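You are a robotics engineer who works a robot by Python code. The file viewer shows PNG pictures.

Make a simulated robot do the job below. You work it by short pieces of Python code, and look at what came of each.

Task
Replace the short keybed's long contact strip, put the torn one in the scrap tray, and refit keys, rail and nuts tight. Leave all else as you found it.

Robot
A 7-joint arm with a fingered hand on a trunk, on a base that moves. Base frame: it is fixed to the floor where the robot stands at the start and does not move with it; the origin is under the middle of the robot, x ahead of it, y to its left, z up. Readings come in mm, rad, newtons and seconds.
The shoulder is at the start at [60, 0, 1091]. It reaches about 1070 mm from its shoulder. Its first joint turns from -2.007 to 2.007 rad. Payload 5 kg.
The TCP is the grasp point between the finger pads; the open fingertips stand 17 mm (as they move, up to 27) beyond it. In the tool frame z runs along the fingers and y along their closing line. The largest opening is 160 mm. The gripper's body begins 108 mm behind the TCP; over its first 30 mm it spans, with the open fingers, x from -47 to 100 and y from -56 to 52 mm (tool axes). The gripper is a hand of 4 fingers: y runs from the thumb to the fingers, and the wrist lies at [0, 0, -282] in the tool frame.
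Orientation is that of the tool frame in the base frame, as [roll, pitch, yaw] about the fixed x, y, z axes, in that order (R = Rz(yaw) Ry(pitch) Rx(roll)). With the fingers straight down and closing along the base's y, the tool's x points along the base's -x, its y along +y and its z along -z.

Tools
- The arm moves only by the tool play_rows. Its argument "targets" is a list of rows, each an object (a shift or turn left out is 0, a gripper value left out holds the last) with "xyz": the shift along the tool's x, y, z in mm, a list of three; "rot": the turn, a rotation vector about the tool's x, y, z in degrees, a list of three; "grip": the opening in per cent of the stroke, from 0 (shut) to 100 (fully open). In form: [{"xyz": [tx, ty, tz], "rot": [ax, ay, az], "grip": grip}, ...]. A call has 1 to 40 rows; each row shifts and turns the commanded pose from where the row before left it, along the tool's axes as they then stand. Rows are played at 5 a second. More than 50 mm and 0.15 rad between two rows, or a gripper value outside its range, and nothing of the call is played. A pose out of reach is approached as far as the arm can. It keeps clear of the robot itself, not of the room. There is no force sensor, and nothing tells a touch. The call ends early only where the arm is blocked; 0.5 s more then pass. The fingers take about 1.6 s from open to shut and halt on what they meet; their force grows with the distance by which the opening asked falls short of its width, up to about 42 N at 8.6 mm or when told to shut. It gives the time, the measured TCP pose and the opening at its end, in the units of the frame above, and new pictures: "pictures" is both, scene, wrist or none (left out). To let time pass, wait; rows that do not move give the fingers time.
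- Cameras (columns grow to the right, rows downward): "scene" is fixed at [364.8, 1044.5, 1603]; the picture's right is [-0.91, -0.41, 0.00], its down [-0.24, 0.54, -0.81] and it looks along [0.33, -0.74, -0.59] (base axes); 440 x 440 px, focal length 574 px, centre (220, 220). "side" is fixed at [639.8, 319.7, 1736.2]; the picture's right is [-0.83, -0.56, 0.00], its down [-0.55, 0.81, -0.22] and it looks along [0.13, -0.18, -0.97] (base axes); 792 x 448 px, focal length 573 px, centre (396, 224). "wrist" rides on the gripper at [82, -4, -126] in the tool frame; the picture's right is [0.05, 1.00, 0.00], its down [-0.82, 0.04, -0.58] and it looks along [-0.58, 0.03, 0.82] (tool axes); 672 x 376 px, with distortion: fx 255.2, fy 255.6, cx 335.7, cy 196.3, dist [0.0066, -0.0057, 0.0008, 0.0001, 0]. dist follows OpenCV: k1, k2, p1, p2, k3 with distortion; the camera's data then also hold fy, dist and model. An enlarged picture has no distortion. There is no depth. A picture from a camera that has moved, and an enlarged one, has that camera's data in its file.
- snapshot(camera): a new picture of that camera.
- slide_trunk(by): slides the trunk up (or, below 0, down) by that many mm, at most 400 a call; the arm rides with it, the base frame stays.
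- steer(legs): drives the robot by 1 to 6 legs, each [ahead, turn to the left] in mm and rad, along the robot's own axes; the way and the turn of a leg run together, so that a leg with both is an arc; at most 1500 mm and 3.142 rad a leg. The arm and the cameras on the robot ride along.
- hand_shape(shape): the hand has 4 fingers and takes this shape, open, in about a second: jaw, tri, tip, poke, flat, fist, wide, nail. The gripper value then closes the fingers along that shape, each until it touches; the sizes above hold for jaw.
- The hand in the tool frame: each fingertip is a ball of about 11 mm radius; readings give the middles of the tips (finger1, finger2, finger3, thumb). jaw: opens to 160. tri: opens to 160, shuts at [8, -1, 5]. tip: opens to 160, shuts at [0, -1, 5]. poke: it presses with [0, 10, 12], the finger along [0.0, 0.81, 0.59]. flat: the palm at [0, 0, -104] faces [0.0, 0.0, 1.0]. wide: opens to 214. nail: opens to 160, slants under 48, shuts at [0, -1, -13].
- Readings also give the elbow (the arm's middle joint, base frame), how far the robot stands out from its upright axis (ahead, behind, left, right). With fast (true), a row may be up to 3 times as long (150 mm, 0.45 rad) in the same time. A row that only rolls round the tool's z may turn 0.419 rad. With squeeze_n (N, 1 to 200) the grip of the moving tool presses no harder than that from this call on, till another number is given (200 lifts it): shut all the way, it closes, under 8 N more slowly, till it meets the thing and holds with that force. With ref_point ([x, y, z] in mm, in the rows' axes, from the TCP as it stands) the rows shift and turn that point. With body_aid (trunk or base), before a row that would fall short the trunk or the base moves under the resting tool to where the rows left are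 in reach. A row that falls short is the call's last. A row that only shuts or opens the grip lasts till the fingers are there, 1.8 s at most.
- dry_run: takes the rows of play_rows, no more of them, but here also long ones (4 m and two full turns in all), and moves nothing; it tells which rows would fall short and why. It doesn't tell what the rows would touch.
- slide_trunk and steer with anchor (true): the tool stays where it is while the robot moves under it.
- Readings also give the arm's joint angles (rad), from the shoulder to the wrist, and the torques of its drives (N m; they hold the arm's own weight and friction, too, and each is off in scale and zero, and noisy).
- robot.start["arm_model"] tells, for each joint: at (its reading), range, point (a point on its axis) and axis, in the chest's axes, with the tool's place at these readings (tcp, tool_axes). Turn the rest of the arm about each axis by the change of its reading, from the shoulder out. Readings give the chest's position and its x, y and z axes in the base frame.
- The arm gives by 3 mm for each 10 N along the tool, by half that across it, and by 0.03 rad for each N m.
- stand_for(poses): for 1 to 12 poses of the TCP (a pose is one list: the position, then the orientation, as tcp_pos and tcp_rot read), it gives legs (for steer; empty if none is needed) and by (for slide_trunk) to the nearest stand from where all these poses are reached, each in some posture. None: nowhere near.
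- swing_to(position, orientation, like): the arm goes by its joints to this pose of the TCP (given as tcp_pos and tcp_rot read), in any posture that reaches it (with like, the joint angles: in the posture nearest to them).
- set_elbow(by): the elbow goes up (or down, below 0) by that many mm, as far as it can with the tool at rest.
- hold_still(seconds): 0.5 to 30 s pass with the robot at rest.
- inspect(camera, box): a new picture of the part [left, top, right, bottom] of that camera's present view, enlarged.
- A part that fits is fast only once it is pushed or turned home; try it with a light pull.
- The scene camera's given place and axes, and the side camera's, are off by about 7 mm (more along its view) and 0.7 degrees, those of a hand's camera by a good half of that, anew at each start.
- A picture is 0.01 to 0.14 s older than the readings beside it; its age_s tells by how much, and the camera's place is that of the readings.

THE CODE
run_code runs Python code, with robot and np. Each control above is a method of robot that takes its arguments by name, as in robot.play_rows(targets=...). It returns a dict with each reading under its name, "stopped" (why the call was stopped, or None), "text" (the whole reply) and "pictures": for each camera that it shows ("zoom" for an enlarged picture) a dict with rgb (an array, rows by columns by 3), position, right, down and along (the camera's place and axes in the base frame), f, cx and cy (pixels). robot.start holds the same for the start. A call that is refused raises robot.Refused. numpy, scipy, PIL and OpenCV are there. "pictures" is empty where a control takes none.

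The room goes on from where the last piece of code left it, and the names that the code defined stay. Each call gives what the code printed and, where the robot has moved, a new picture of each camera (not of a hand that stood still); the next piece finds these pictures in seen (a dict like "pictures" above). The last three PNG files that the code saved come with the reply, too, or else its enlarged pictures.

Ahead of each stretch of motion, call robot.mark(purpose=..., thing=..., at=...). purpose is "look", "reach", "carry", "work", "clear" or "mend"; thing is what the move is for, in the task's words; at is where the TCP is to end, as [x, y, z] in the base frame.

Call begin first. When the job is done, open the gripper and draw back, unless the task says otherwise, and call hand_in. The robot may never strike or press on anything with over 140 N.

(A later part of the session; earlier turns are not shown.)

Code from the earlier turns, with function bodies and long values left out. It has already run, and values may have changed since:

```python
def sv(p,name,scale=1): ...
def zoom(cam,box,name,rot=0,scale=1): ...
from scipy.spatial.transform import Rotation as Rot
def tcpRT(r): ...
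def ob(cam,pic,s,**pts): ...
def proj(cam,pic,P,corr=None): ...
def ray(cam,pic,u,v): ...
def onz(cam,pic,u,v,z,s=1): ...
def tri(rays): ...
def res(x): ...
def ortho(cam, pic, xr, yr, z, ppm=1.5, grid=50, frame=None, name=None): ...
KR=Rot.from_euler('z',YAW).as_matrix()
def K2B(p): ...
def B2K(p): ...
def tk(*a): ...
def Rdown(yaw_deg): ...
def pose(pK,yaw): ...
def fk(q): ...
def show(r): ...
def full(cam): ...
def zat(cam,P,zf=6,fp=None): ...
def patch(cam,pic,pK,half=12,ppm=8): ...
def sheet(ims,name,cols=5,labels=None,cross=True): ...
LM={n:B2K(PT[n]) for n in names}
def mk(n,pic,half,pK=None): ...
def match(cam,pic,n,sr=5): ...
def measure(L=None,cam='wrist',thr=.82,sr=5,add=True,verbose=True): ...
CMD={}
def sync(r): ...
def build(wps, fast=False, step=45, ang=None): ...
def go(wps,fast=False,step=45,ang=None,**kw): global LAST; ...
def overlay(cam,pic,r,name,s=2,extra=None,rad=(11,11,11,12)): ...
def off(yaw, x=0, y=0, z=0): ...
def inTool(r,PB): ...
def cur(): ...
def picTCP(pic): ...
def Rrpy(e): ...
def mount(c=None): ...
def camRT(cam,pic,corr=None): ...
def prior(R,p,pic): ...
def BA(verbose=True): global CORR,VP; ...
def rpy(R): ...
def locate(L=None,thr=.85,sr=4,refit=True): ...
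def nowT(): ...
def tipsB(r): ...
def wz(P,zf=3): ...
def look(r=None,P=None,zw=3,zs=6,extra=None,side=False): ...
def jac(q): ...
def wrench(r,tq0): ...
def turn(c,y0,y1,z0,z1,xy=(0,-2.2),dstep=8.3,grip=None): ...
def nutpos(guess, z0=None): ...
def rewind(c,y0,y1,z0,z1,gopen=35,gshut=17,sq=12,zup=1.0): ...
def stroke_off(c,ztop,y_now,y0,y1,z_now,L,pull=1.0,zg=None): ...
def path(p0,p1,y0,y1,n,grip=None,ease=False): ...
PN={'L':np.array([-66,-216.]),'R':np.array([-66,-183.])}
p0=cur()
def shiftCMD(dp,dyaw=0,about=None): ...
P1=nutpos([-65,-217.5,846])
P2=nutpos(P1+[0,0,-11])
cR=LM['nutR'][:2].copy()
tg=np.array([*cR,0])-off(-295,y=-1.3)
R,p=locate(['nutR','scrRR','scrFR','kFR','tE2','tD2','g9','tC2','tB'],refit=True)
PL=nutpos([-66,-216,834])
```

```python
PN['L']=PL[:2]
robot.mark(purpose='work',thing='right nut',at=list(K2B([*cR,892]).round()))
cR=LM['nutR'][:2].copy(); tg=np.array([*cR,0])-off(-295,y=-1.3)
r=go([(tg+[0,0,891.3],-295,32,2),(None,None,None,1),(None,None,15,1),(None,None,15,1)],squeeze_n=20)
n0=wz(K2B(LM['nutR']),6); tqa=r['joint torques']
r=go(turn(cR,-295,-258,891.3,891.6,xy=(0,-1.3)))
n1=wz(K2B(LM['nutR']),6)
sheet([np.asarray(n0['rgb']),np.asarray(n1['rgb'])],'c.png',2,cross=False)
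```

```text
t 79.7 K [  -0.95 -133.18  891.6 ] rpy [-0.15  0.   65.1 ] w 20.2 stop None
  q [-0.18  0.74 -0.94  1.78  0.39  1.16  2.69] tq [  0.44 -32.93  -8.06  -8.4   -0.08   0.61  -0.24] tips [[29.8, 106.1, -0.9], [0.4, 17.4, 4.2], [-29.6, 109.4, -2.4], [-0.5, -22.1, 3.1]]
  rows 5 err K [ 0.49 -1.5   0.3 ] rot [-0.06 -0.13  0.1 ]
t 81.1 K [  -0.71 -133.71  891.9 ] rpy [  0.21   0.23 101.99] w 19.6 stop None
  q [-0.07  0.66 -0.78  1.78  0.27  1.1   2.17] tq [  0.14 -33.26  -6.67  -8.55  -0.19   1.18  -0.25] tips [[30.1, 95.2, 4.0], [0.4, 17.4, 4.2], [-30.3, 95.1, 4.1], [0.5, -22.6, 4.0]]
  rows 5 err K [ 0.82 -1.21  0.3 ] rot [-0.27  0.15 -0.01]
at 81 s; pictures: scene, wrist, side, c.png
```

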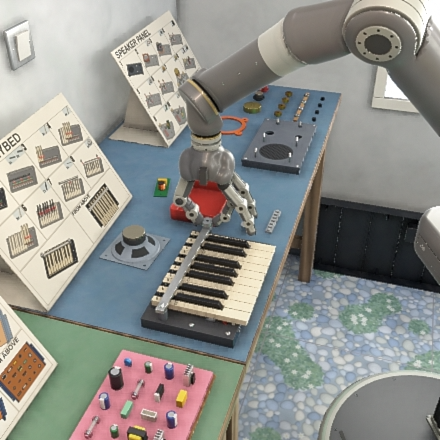

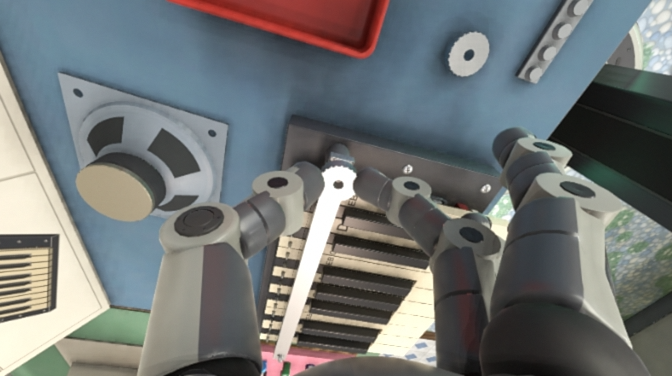

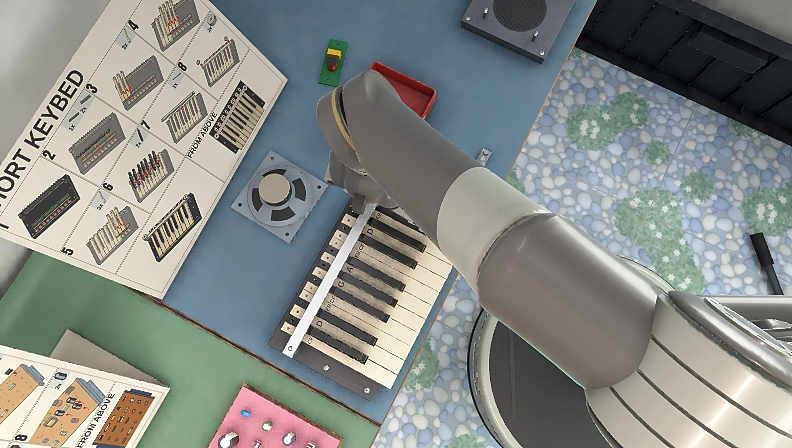

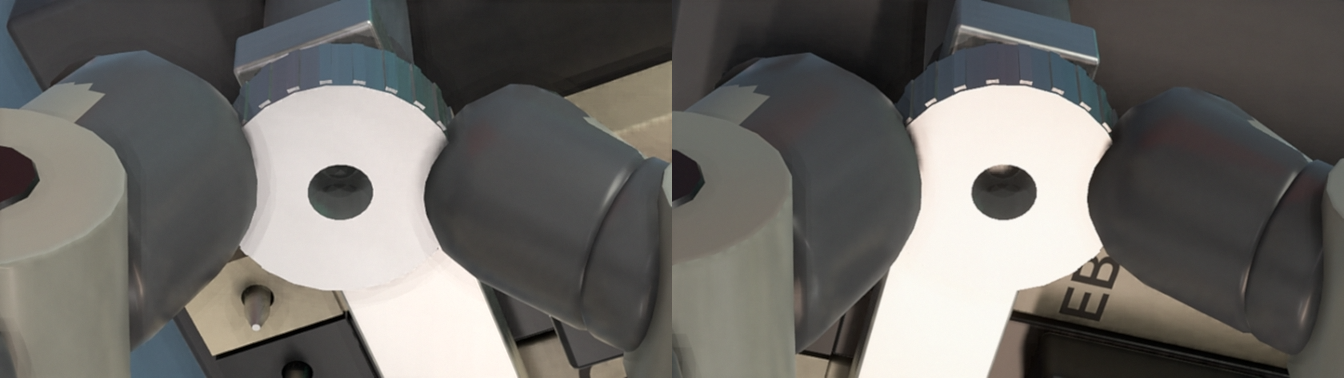

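```python
LR=['tE2','tD2','tC2','tB','tA','scrRR','scrFR']
r=go(turn(cR,-258,70,891.9,893.0,xy=(0,-1.3),dstep=20,grip=17),fast=True,squeeze_n=12)
R,p=locate(LR,refit=False); P=nutpos(LM['nutR']+[0,0,1]); zt=P[2]; print('=== rise',zt-LM['nutR'][2])
if 0.6<zt-LM['nutR'][2]<1.4:
  for k in range(3):
    P=stroke_off(cR,zt,70,-295,70,cur()[2],LR,pull=0.6,zg=max(892.2,zt+3.5))
    dz=P[2]-zt; zt=P[2]; print('=== rise',dz,'top',zt)
    if not(0.6<dz<1.3): break
_=look(extra=[LM['nutR']])
```

```text
t 84.9 K [  -0.57 -131.62  893.7 ] rpy [-0.21 -0.06 70.65] w 17.4 stop None
  q [ 0.93  0.58  0.53  1.78 -0.64  1.03 -2.83] tq [  0.36 -33.13   0.77  -8.41   0.21   1.21  -0.28] tips [[29.1, 122.3, -11.8], [-0.3, 20.9, 6.9], [-30.0, 122.9, -12.6], [-0.4, -22.5, 4.3]]
  rows 17 err K [0.91 0.17 0.7 ] rot [-0.02 -0.21  0.65]
located by ['tB'] K [  -0.87 -131.84  893.73] rpy [-0.2   0.04 70.58] minus cmd [ 0.61 -0.05  0.73]
wrist 0.99280196 [ 0.02 -0.15  0.  ] | scene 0.97049975 [-0.05  0.27  0.  ] | nut [  -0.2  -132.18  886.  ]
=== rise 0.7809829282725786
t 90.4 K [  -0.89 -132.69  892.4 ] rpy [ 0.26  0.   64.81] w 20.9 stop None
  q [-0.16  0.73 -0.93  1.78  0.37  1.17  2.71] tq [  0.24 -33.29  -7.91  -8.8   -0.17   0.54  -0.22] tips [[29.9, 105.8, 0.3], [0.3, 17.9, 4.9], [-30.0, 108.1, -2.3], [-0.4, -22.5, 4.3]]
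  rows 20 err K [ 0.54 -1.    0.2 ] rot [ 0.11  0.24 -0.19]
t 94.6 K [  -0.88 -133.49  894.8 ] rpy [ 0.15  0.29 70.02] w 19.7 stop None
  q [ 0.93  0.58  0.53  1.78 -0.65  1.04 -2.82] tq [  0.49 -33.17   0.46  -9.19  -0.02   0.71  -0.26] tips [[29.4, 105.6, -0.1], [0.3, 18.4, 5.6], [-29.4, 95.2, 4.7], [-0.2, -22.1, 4.4]]
  rows 19 err K [ 0.6  -1.7   0.99] rot [-0.22  0.24  0.02]
located by ['tB'] K [  -1.04 -132.29  894.89] rpy [ 0.05  0.28 70.04] minus cmd [ 0.44 -0.5   1.07]
wrist 0.99330986 [ 0.15 -0.09  0.  ] | scene 0.9592604 [0.06 0.02 0.  ] | nut [  -0.13 -132.3   886.95]
nut in tool [-0.34 -0.86  7.93]
=== rise 0.9530736646271407 top 886.9522998748406
t 100.3 K [  -1.25 -133.15  893.8 ] rpy [-0.03 -0.11 64.98] w 19.0 stop None
  q [-0.16  0.72 -0.91  1.78  0.36  1.16  2.71] tq [  0.26 -33.48  -8.08  -8.97  -0.05   0.26  -0.31] tips [[30.7, 113.6, -5.2], [0.3, 18.4, 5.6], [-30.1, 112.0, -4.7], [-0.2, -22.5, 3.7]]
  rows 20 err K [ 0.19 -1.46  1.6 ] rot [ 0.09 -0.08 -0.02]
t 104.5 K [  -1.94 -132.17  896.4 ] rpy [-0.09  0.06 70.14] w 18.9 stop None
  q [ 0.94  0.57  0.54  1.78 -0.65  1.03 -2.82] tq [  0.75 -33.97   0.44  -9.24  -0.14   0.33  -0.27] tips [[30.3, 99.2, 2.8], [0.3, 18.4, 5.6], [-30.1, 93.9, 4.3], [-0.1, -21.9, 4.1]]
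  rows 19 err K [-0.46 -0.37  2.59] rot [-0.08 -0.07  0.14]
located by ['tB'] K [  -1.24 -132.2   895.89] rpy [-0.12  0.01 70.16] minus cmd [ 0.24 -0.41  2.08]
wrist 0.9953436 [0.1 0.  0. ] | scene 0.9661589 [ 0.08 -0.02  0.  ] | nut [  -0.17 -132.24  887.98]
nut in tool [-0.32 -1.    7.92]
=== rise 1.0255858554545512 top 887.9778857302952
t 110.4 K [  -2.23 -131.13  894.8 ] rpy [-0.09  0.11 64.92] w 22.4 stop None
  q [-0.15  0.71 -0.9   1.78  0.35  1.15  2.73] tq [  0.41 -32.96  -7.89  -8.62  -0.12   0.56  -0.28] tips [[30.1, 109.5, -3.5], [-0.3, 18.0, 5.8], [-29.5, 109.1, -3.3], [-0.1, -23.4, 2.7]]
  rows 20 err K [-0.79  0.56  2.6 ] rot [-0.14 -0.03 -0.08]
t 114.7 K [  -1.68 -132.5   896.3 ] rpy [-0.09 -0.06 70.19] w 21.5 stop None
  q [ 0.94  0.58  0.55  1.78 -0.65  1.04 -2.82] tq [  0.29 -33.58   0.12  -9.29  -0.06   0.48  -0.18] tips [[29.9, 95.4, 4.8], [-0.3, 18.0, 5.8], [-29.8, 95.7, 4.3], [0.0, -21.9, 3.7]]
  rows 19 err K [-0.2  -0.71  2.49] rot [ 0.02 -0.11  0.19]
located by ['tB'] K [  -1.77 -132.26  896.91] rpy [-0.1  -0.05 70.22] minus cmd [-0.29 -0.47  3.1 ]
wrist 0.9939976 [-0.1  -0.05  0.  ] | scene 0.96106493 [0.09 0.01 0.  ] | nut [  -0.26 -132.24  888.96]
nut in tool [-0.52 -1.41  7.95]
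=== rise 0.9852793169978895 top 888.963165047293
at 115 s; pictures: scene, wrist, side, a.png, b.png
```

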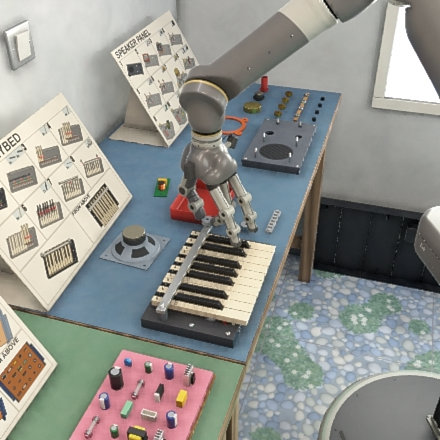

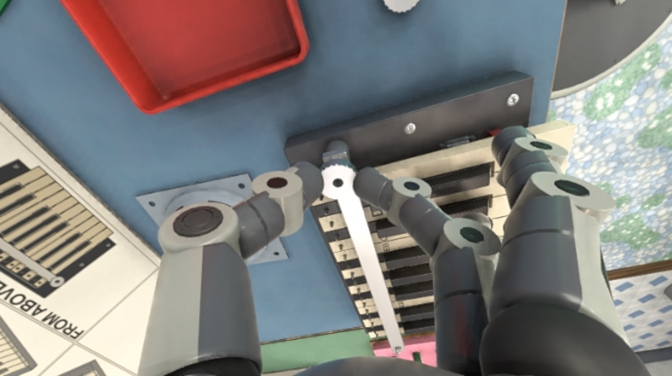

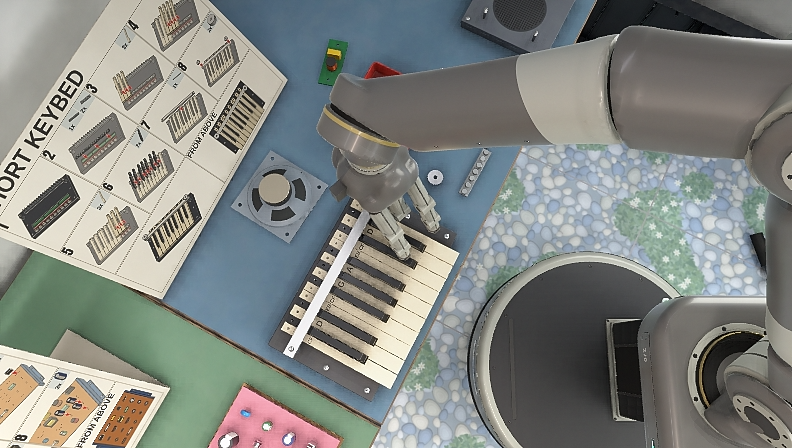

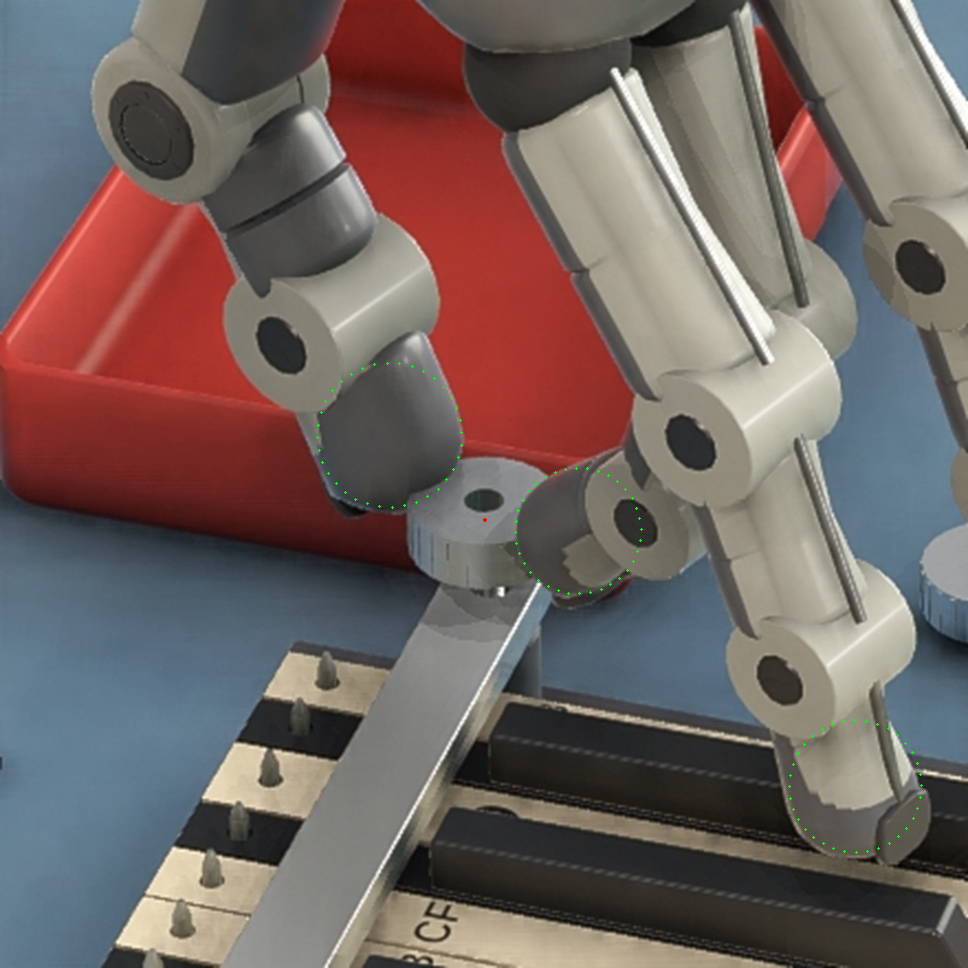

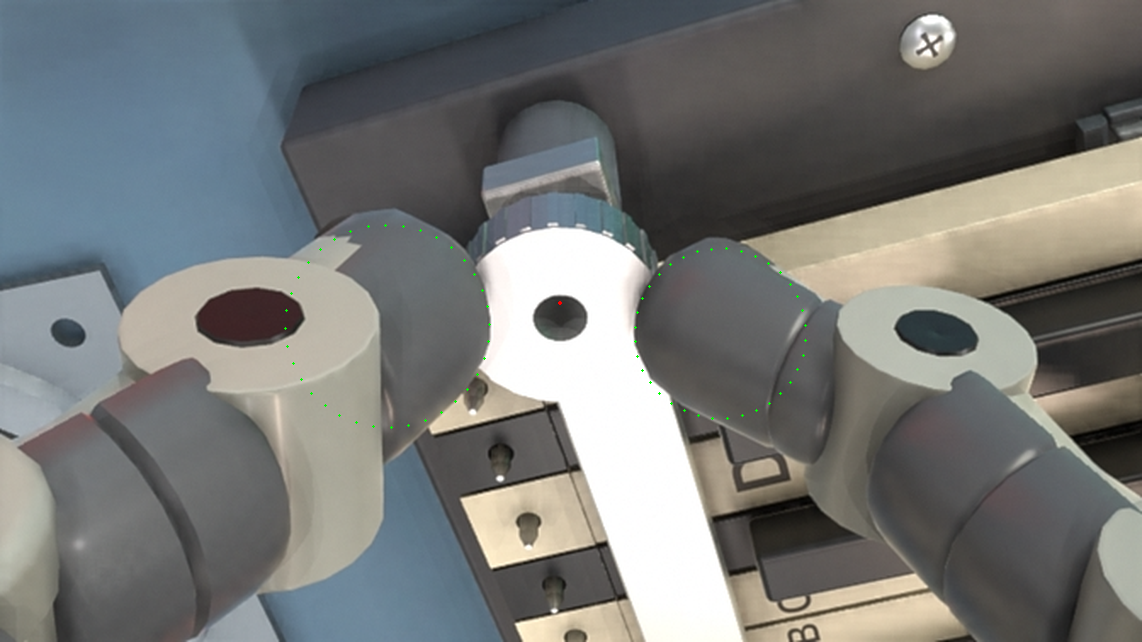

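```python
shiftCMD([0,-0.4,2.5])
r=rewind(cR,70,-295,cur()[2],892.8,zup=0.3)
r=go(turn(cR,-295,-90,892.8,895.0,xy=(0,-1.3),dstep=20),fast=True)
R,p=locate(LR,refit=False); P=nutpos([*cR,890]); print('nut in tool',(K2B(P)-p)@R)
_=look(extra=[LM['nutR']])
```

```text
t 120.4 K [  -1.65 -132.3   892.6 ] rpy [-0.09 -0.06 65.21] w 21.6 stop None
  q [-0.15  0.71 -0.89  1.78  0.34  1.15  2.73] tq [  0.1  -33.68  -7.59  -8.76  -0.2    0.81  -0.31] tips [[29.7, 113.8, -5.9], [-0.3, 18.0, 5.8], [-29.9, 112.6, -4.5], [0.2, -22.4, 4.3]]
  rows 20 err K [-0.22 -0.61 -0.2 ] rot [ 0.01 -0.11  0.21]
t 123.0 K [   1.1  -133.72  895.2 ] rpy [  0.09   0.   -89.67] w 21.2 stop None
  q [ 0.5   0.52 -0.02  1.77 -0.25  0.99 -0.31] tq [  0.09 -35.31  -2.51 -10.55  -0.03   0.18  -0.21] tips [[29.4, 95.3, 5.1], [0.4, 18.9, 4.7], [-29.9, 107.7, -1.4], [0.7, -22.1, 4.2]]
  rows 11 err K [ 0.06 -1.48  0.2 ] rot [ 0.   -0.09  0.33]
located by ['tE2', 'tD2', 'tC2'] K [   0.73 -132.96  895.34] rpy [  0.06  -0.04 -89.68] minus cmd [-0.31 -0.72  0.34]
wrist 0.98189497 [ 0.46 -1.37  0.  ] | scene 0.9752284 [ 1.1  -2.69  0.  ] | nut [   0.05 -132.52  891.77]
nut in tool [ 0.45 -0.69  3.57]
at 123 s; pictures: scene, wrist, side, a.png, b.png
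```

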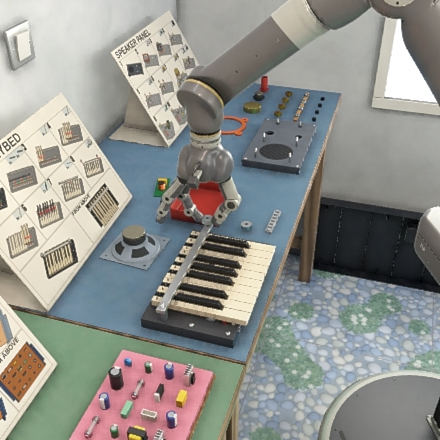

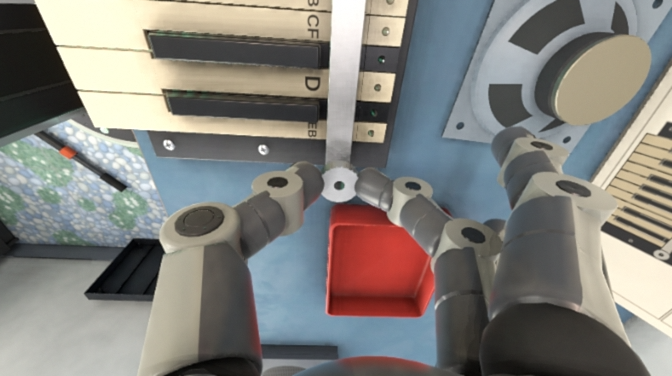

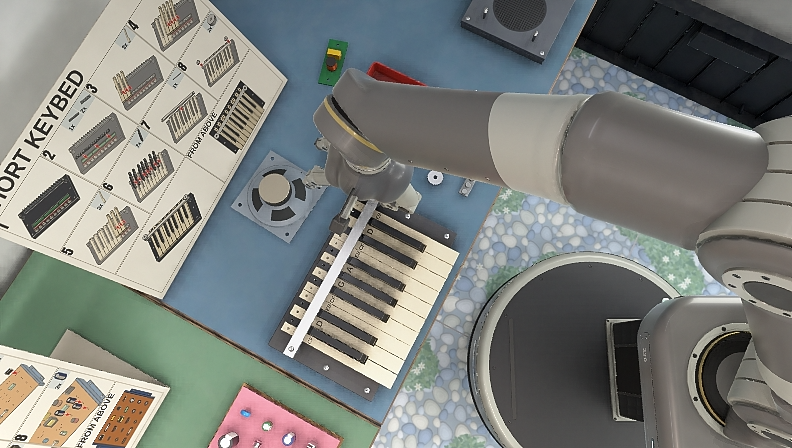

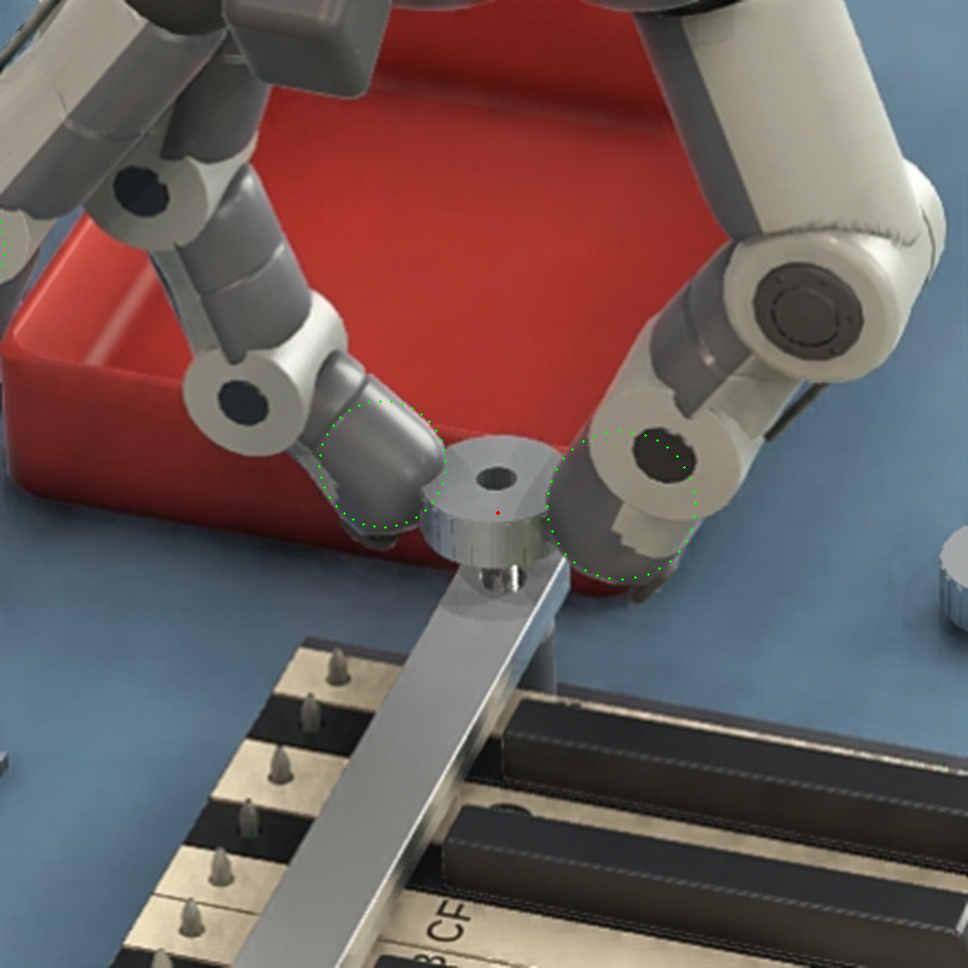

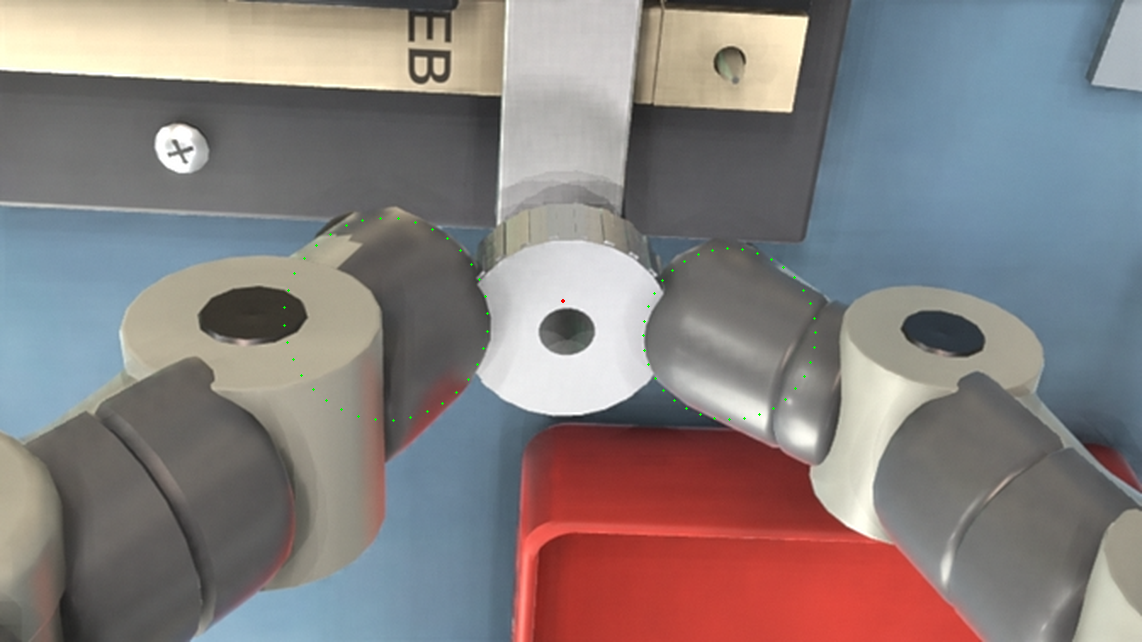

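```python
robot.mark(purpose='carry',thing='right nut',at=list(K2B([*PN['R'],838]).round()))
tg=np.array([*PN['R'],0])-off(-270,y=-1.0); p0=cur()
r=go([(p0+[0,0,8],None,None,2),(p0+[0,0,22],-100,None,1)]+path(p0+[0,0,22],tg+[0,0,905],-100,-266,8)+[(tg+[0,0,875],-270,None,1),(tg+[0,0,850],-270,None,1),(tg+[0,0,841],-270,None,1),(tg+[0,0,837.6],-270,None,2)],fast=True,ang=25)
P2=nutpos([*PN['R'],834]); R,p=nowT(); print('in tool',(K2B(P2)-p)@R)
_=look(zw=3,zs=4)
```

```text
t 126.5 K [ -68.53 -183.96  838.6 ] rpy [ 0.03  0.23 90.42] w 21.2 stop None
  q [ 0.06  0.6  -0.68  2.01  0.34  0.84  2.31] tq [  0.73 -29.51  -5.88  -7.44  -0.16  -0.04  -0.26] tips [[29.4, 95.3, 5.1], [0.4, 18.9, 4.7], [-29.6, 108.4, -2.9], [0.7, -22.1, 4.2]]
  rows 16 err K [-1.53 -0.96  1.  ] rot [-0.23  0.03  0.42]
wrist 0.9965341 [-1.32 -0.44  0.  ] | scene 0.9833385 [-0.59 -0.83  0.  ] | nut [ -67.   -183.53  834.27]
in tool [-0.21 -0.91  4.51]
at 127 s; pictures: scene, wrist, side, a.png, b.png
```

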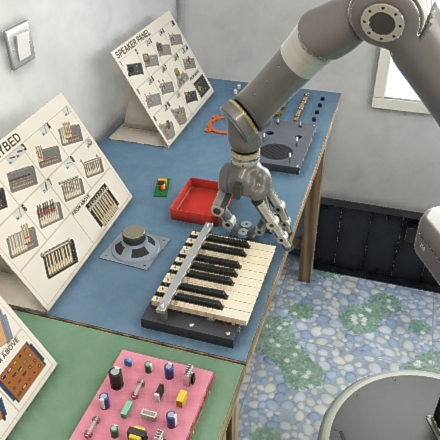

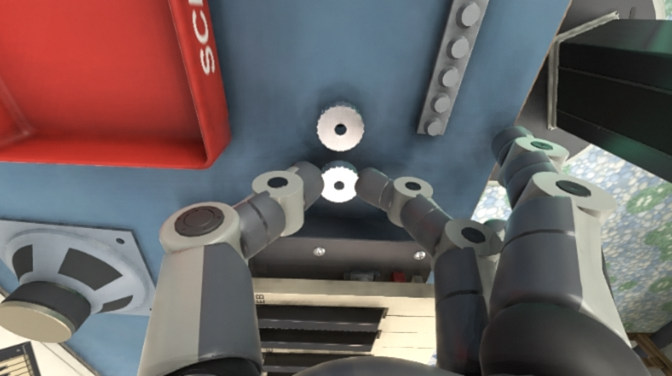

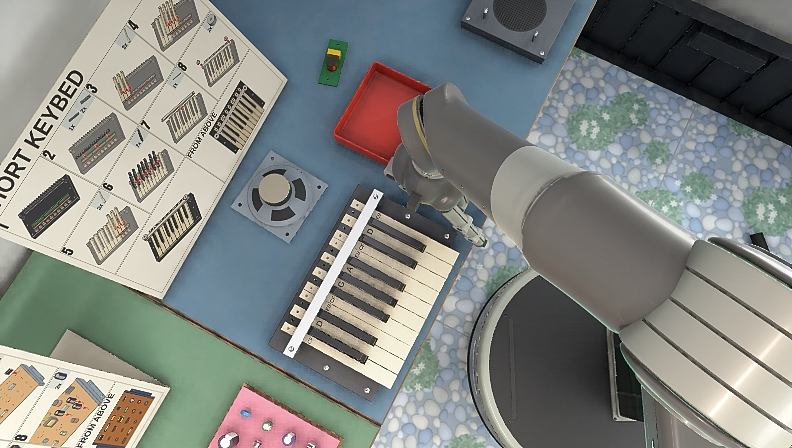

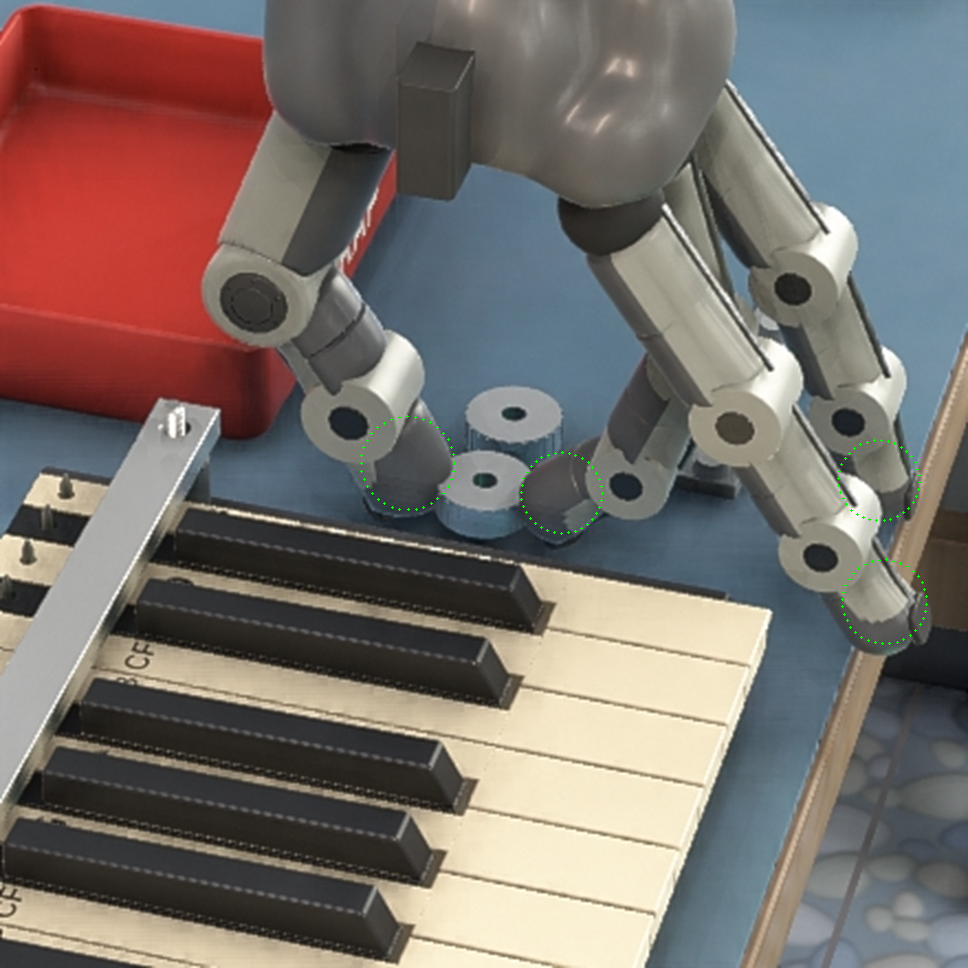

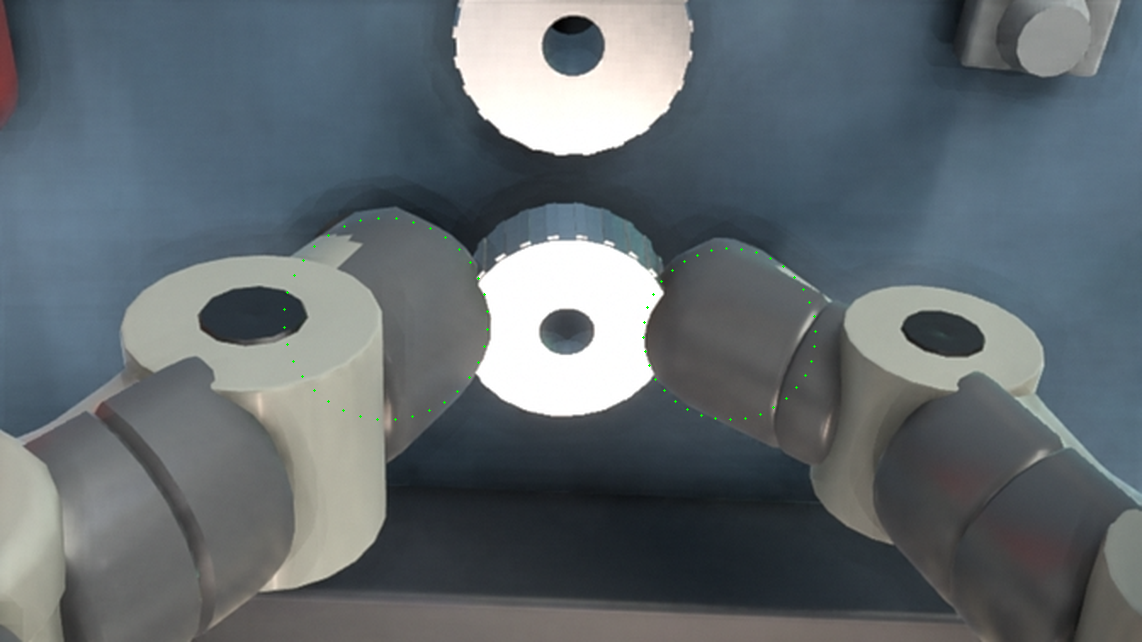

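```python
PL=nutpos([*PN['L'],833]); PN['L']=PL[:2]; ZN=PL[2]
robot.mark(purpose='clear',thing='right nut',at=list(K2B([*PN['R'],880]).round()))
r=go([(cur()+[0,0,-1.0],None,None,1),(None,None,None,1),(None,None,27,1),(None,None,34,1),(cur()+[0,0,25],None,36,1),(cur()+[0,0,60],-262,50,1),(cur()+[10,30,88],-245,80,2)])
robot.mark(purpose='reach',thing='rail',at=list(K2B([0,44.5,868]).round()))
r=robot.hand_shape(shape='nail'); CMD['g']=160; LAST=r
p0=cur()
r=go(path(p0,[0,35,920],-245,-97,7,grip=None)[:2]+[(w[0],w[1],g,1) for w,g in zip(path(p0,[0,35,920],-245,-97,7)[2:],[130,100,70,45,30])]+[([0.5,44.5,905],-90,28,1),([0.5,44.5,885],-90,28,2)],fast=True,ang=25)
R,p=locate(['tD','tE','tF','tG','tA','tB','tC','tC2','tD2','scrRL'],refit=True)
_=look(P=[0,44.5,878],zw=3,zs=6)
```

```text
wrist 0.9521534 [ 0.24 -2.54  0.  ] | scene 0.9822326 [0.2 0.4 0. ] | nut [ -65.29 -217.8   831.36]
t 129.4 K [ -58.22 -153.53  926.5 ] rpy [  0.15   0.   115.34] w 78.2 stop None
  q [-0.    0.43 -0.68  1.94  0.07  1.03  2.05] tq [  0.67 -27.99  -4.96  -9.7   -0.04   0.33  -0.27] tips [[29.6, 123.6, -13.0], [-0.3, 50.0, 5.9], [-29.8, 125.0, -14.0], [-0.2, -52.7, 4.0]]
  rows 9 err K [-1.22 -0.53  0.9 ] rot [-0.06  0.13  0.34]
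t 132.8 K [ -0.76  44.24 885.5 ] rpy [ -0.09  -0.17 -90.02] w 42.4 stop None
  q [ 0.2   0.58  0.01  1.7  -0.28  1.01  0.02] tq [  0.66 -37.84  -2.58 -10.28   0.    -0.09  -0.24] tips [[30.3, 120.9, -11.9], [0.1, 24.9, -12.1], [-29.8, 125.0, -14.0], [0.5, -35.4, -11.9]]
  rows 10 err K [-1.26 -0.26  0.5 ] rot [-0.17  0.09 -0.02]
cost 63.1 n 147 wrist corr [-4.18 -0.93 -2.29  0.3   0.47  0.01]
{'nutL': [-1.08, 129.77, 885.21], 'nutR': [-0.37, -132.23, 885.2], 'scrFL': [-127.0, 131.23, 844.59], 'scrFR': [-126.28, -134.55, 844.59], 'tD': [-19.07, 78.45, 863.85], 'tD2': [-18.7, -81.13, 863.85], 'tG': [-18.95, 11.8, 863.89], 'kFL': [-156.81, 112.02, 863.64], 'cFL': [-140.57, 142.24, 842.31]}
located by ['tD', 'tE', 'tF', 'tC', 'tC2'] K [ -0.55  44.81 885.94] rpy [ -0.09  -0.18 -89.99] minus cmd [-1.05  0.31  0.94]
at 133 s; pictures: scene, wrist, side, a.png, b.png
```

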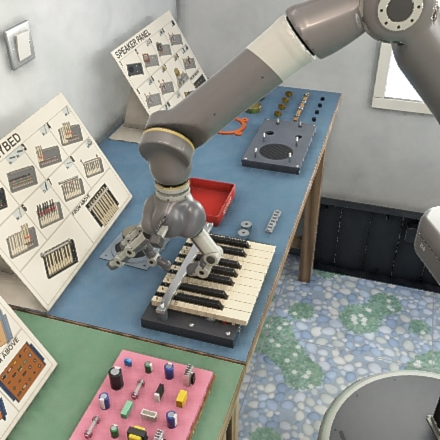

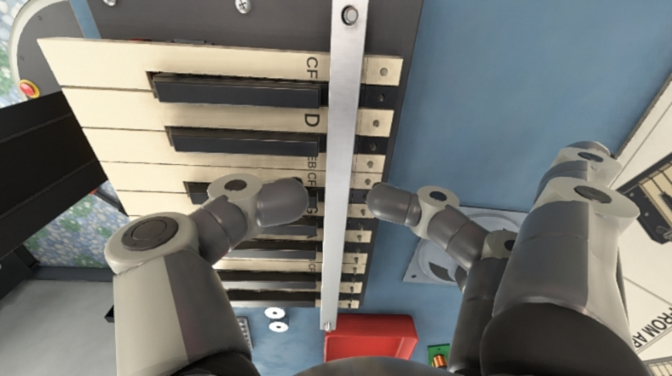

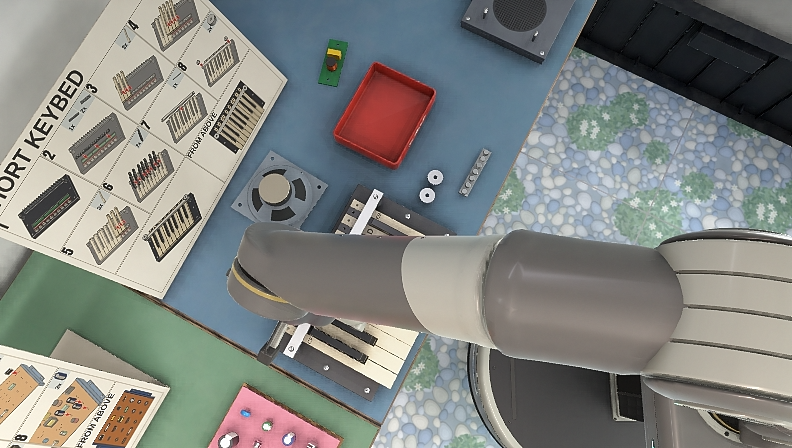

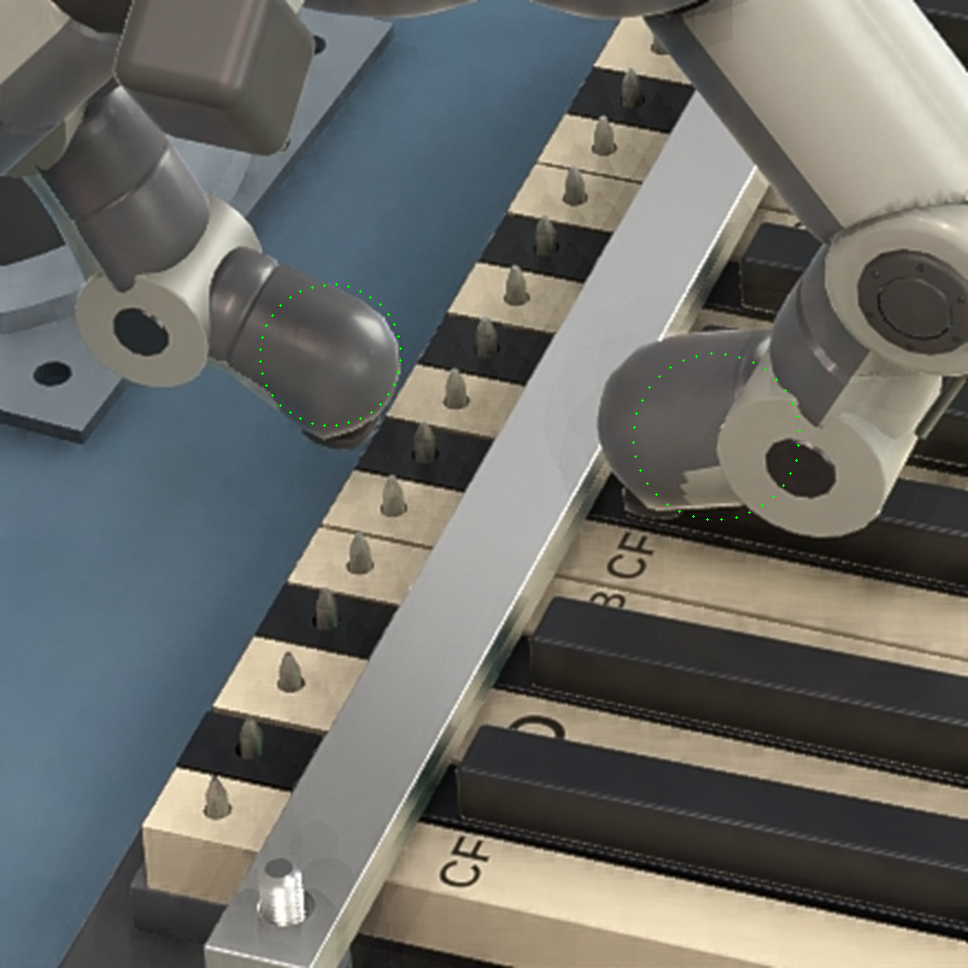

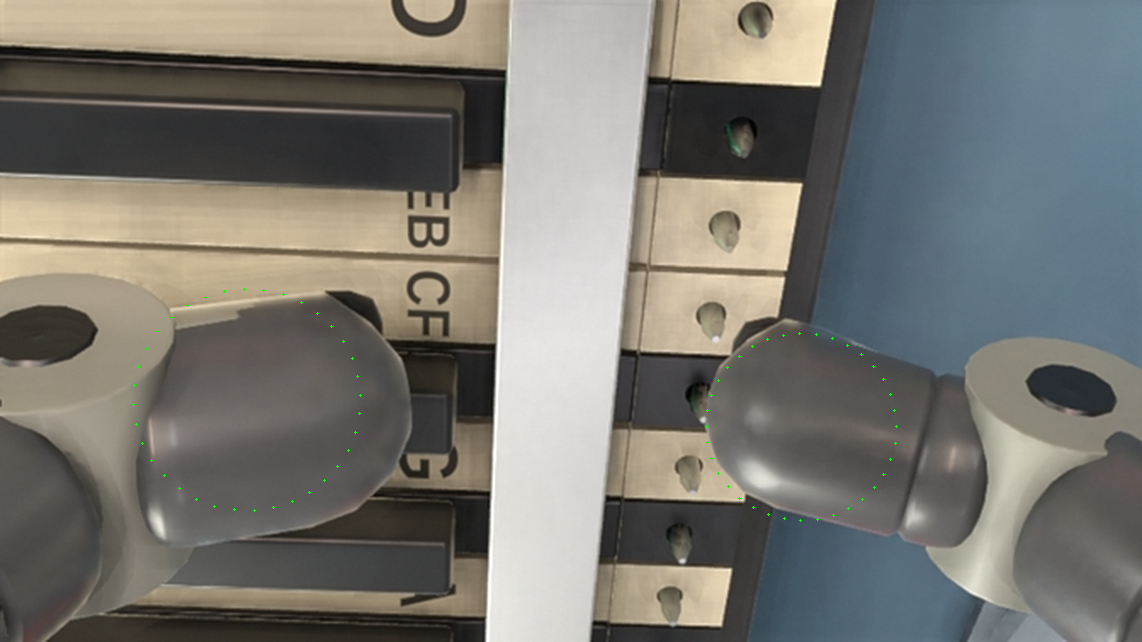

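```python
a,b,c_=_
R,p=nowT()
def tt(*obs): return tri([ray(c,pic,u/s,v/s) for c,pic,s,u,v in obs])
for nm,w,s in (('finger nail',(738,332),(358,438)),('thumb nail',(378,308),(630,505)),('pinF',(716,341),(392,476)),('pinE',(729,250),(359,533)),('D# rear top corner',(453,116),(534,636))):
    P=tt(('wrist',b,1.7,*w),('scene',a,2.2,*s)); print(nm,B2K(P),'tool',(P-p)@R, 'res',proj('wrist',b,P)*1.7-w,proj('scene',a,P)*2.2-s)
print(robot.dry_run(targets=[{'xyz':[0,0,0]}])['text'])
for z in (870,871,872,873): print(z,B2K(onz('wrist',b,503,150,z,1.7)),B2K(onz('wrist',b,640,150,z,1.7)),B2K(onz('scene',a,206,947,z,2.2)),B2K(onz('scene',a,438,500,z,2.2)),B2K(onz('scene',a,575,500,z,2.2)))
e1=wz(K2B([-1,130,874]),4); e2=zat('scene',K2B([-1,130,874]),6); overlay('wrist',e1,None,'a.png',1.7); overlay('scene',e2,None,'b.png',2.2)
```

```text
finger nail [ 17.87  51.32 888.94] tool [ 6.5  18.41 -3.05] res [ 1.34 -0.73] [ 1.12 -0.32]
thumb nail [-23.41  49.45 884.84] tool [  4.65 -22.86   1.13] res [-1.27  1.71] [-1.25  1.14]
pinF [ 19.02  38.04 870.36] tool [-6.72 19.59 15.58] res [ 0.14 -0.09] [ 0.14 -0.05]
pinE [ 18.88  51.57 870.41] tool [ 6.81 19.45 15.48] res [ 0.22 -0.11] [ 0.2  -0.04]
D# rear top corner [-15.54  69.05 874.2 ] tool [ 24.28 -14.97  11.69] res [-0.38  0.32] [-0.35  0.18]
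every row is in reach
fingertips at the last pose, as now bent (base frame): [[901.0, 358.0, 897.0], [809.0, 318.0, 898.0], [911.0, 299.0, 900.0], [754.0, 311.0, 900.0]]
870 [ -9.72  63.3  870.  ] [  6.53  64.18 870.  ] [  6.91 138.41 870.  ] [ 10.64  40.72 870.  ] [ -8.86  34.62 870.  ]
871 [ -9.71  63.76 871.  ] [  6.43  64.64 871.  ] [  6.44 139.34 871.  ] [ 10.17  41.78 871.  ] [ -9.3   35.69 871.  ]
872 [ -9.7   64.22 872.  ] [  6.32  65.09 872.  ] [  5.98 140.27 872.  ] [  9.7   42.84 872.  ] [ -9.75  36.76 872.  ]
873 [ -9.7   64.68 873.  ] [  6.21  65.54 873.  ] [  5.51 141.2  873.  ] [  9.23  43.9  873.  ] [-10.19  37.83 873.  ]
at 133 s; pictures: scene, wrist, side, a.png, b.png
```

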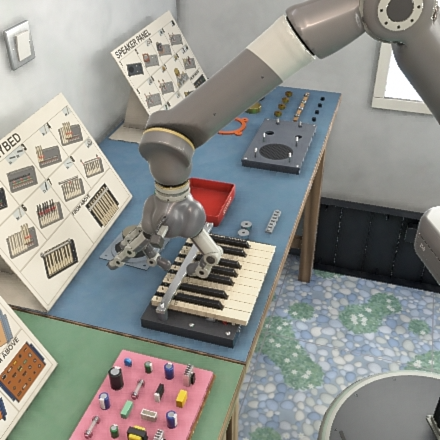

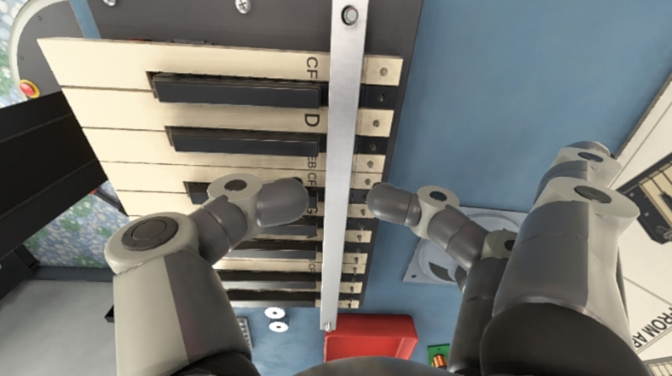

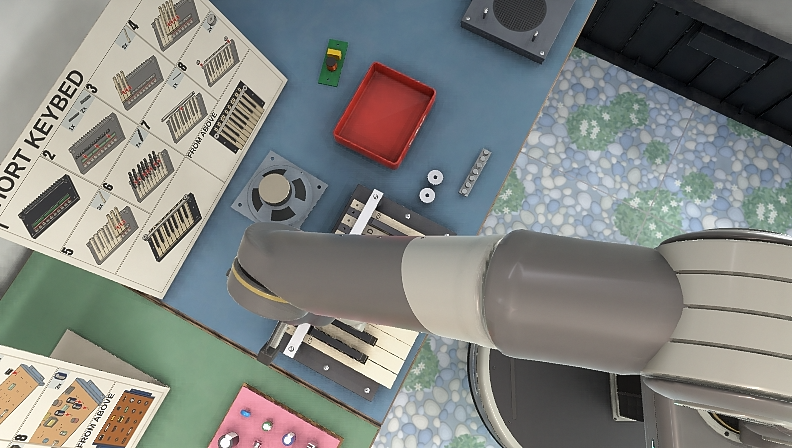

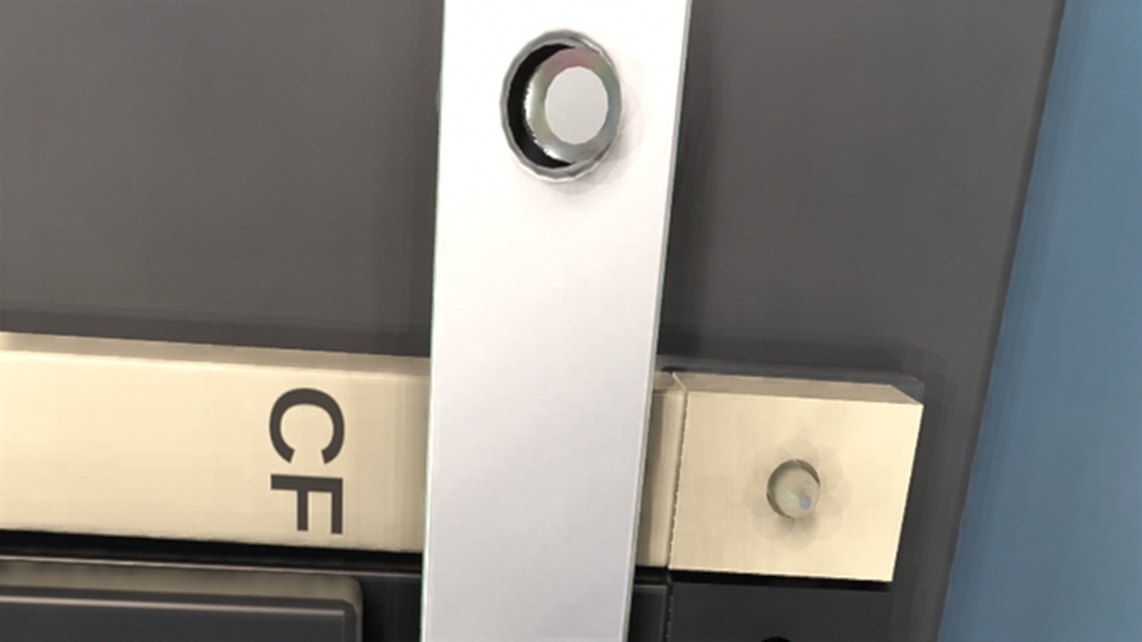

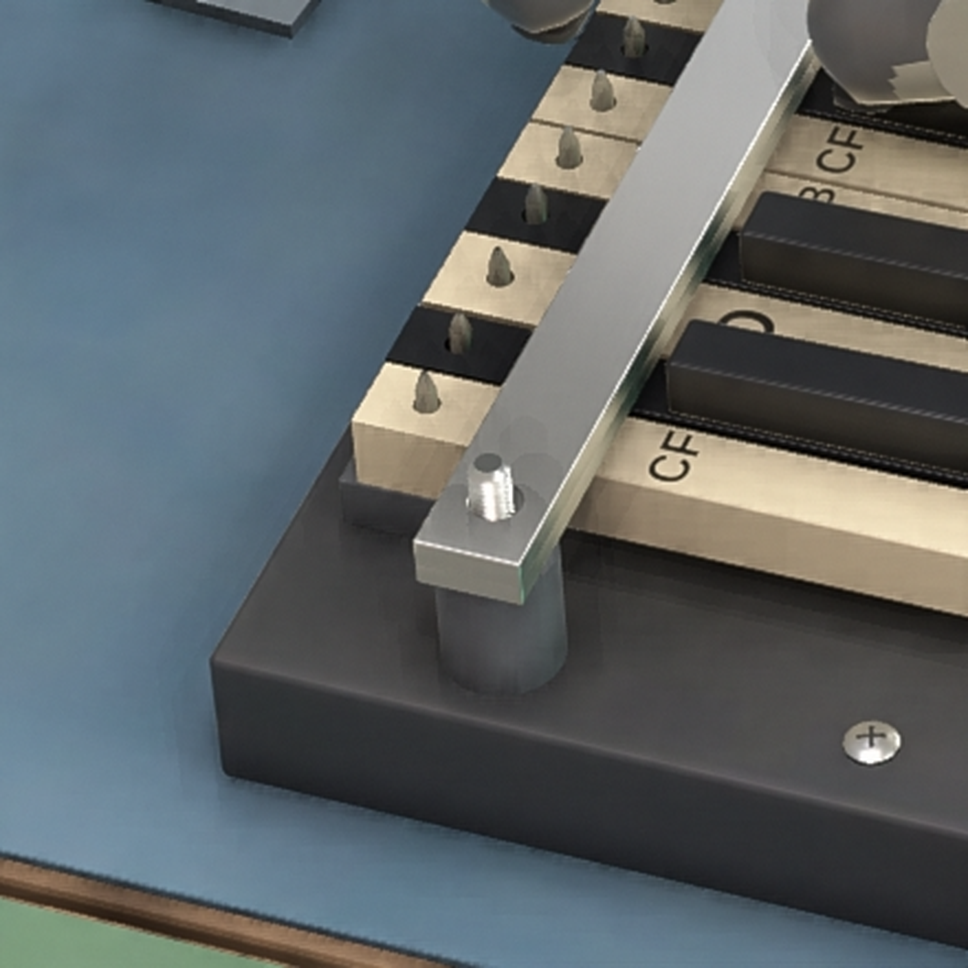

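```python
def resync(f=1.0,rot=False):
    R,p=nowT(); CMD['p']=CMD['p']+f*(p-CMD['p'])
    if rot:
        w=Rot.from_matrix(R@CMD['R'].T).as_rotvec(); CMD['R']=Rot.from_rotvec(w*f).as_matrix()@CMD['R']
resync()
tq0=LAST['joint torques']
r=go([([-0.5,44.8,880],-90,21,1),([-0.5,44.8,876],-90,21,2),([-0.5,44.8,870],-90,21,2),([-0.5,44.8,866.5],-90,21,2)])
R,p=locate(['tD','tE','tC','tC2','tD2','scrRL','tB','tA'],refit=False); print(wrench(LAST,tq0))
_=look(P=[0,44.5,872],zw=3,zs=6)
```

```text
t 134.9 K [  0.55  45.09 867.2 ] rpy [  0.09  -0.06 -90.02] w 22.1 stop None
  q [ 0.2   0.61  0.01  1.71 -0.27  0.97  0.03] tq [  0.19 -35.36  -2.42  -8.48   0.     0.2   -0.21] tips [[29.4, 118.9, -10.0], [0.1, 21.1, -11.7], [-29.8, 125.0, -14.0], [-0.1, -24.0, -14.0]]
  rows 7 err K [1.05 0.29 0.7 ] rot [-0.06 -0.09 -0.02]
located by ['tD', 'tC', 'tC2'] K [  0.28  44.31 868.28] rpy [  0.09  -0.16 -90.02] minus cmd [ 0.78 -0.49  1.78]
(array([ 1.15, -0.36,  3.87]), array([0.23, 0.01, 0.03]))
at 135 s; pictures: scene, wrist, side, a.png, b.png
```

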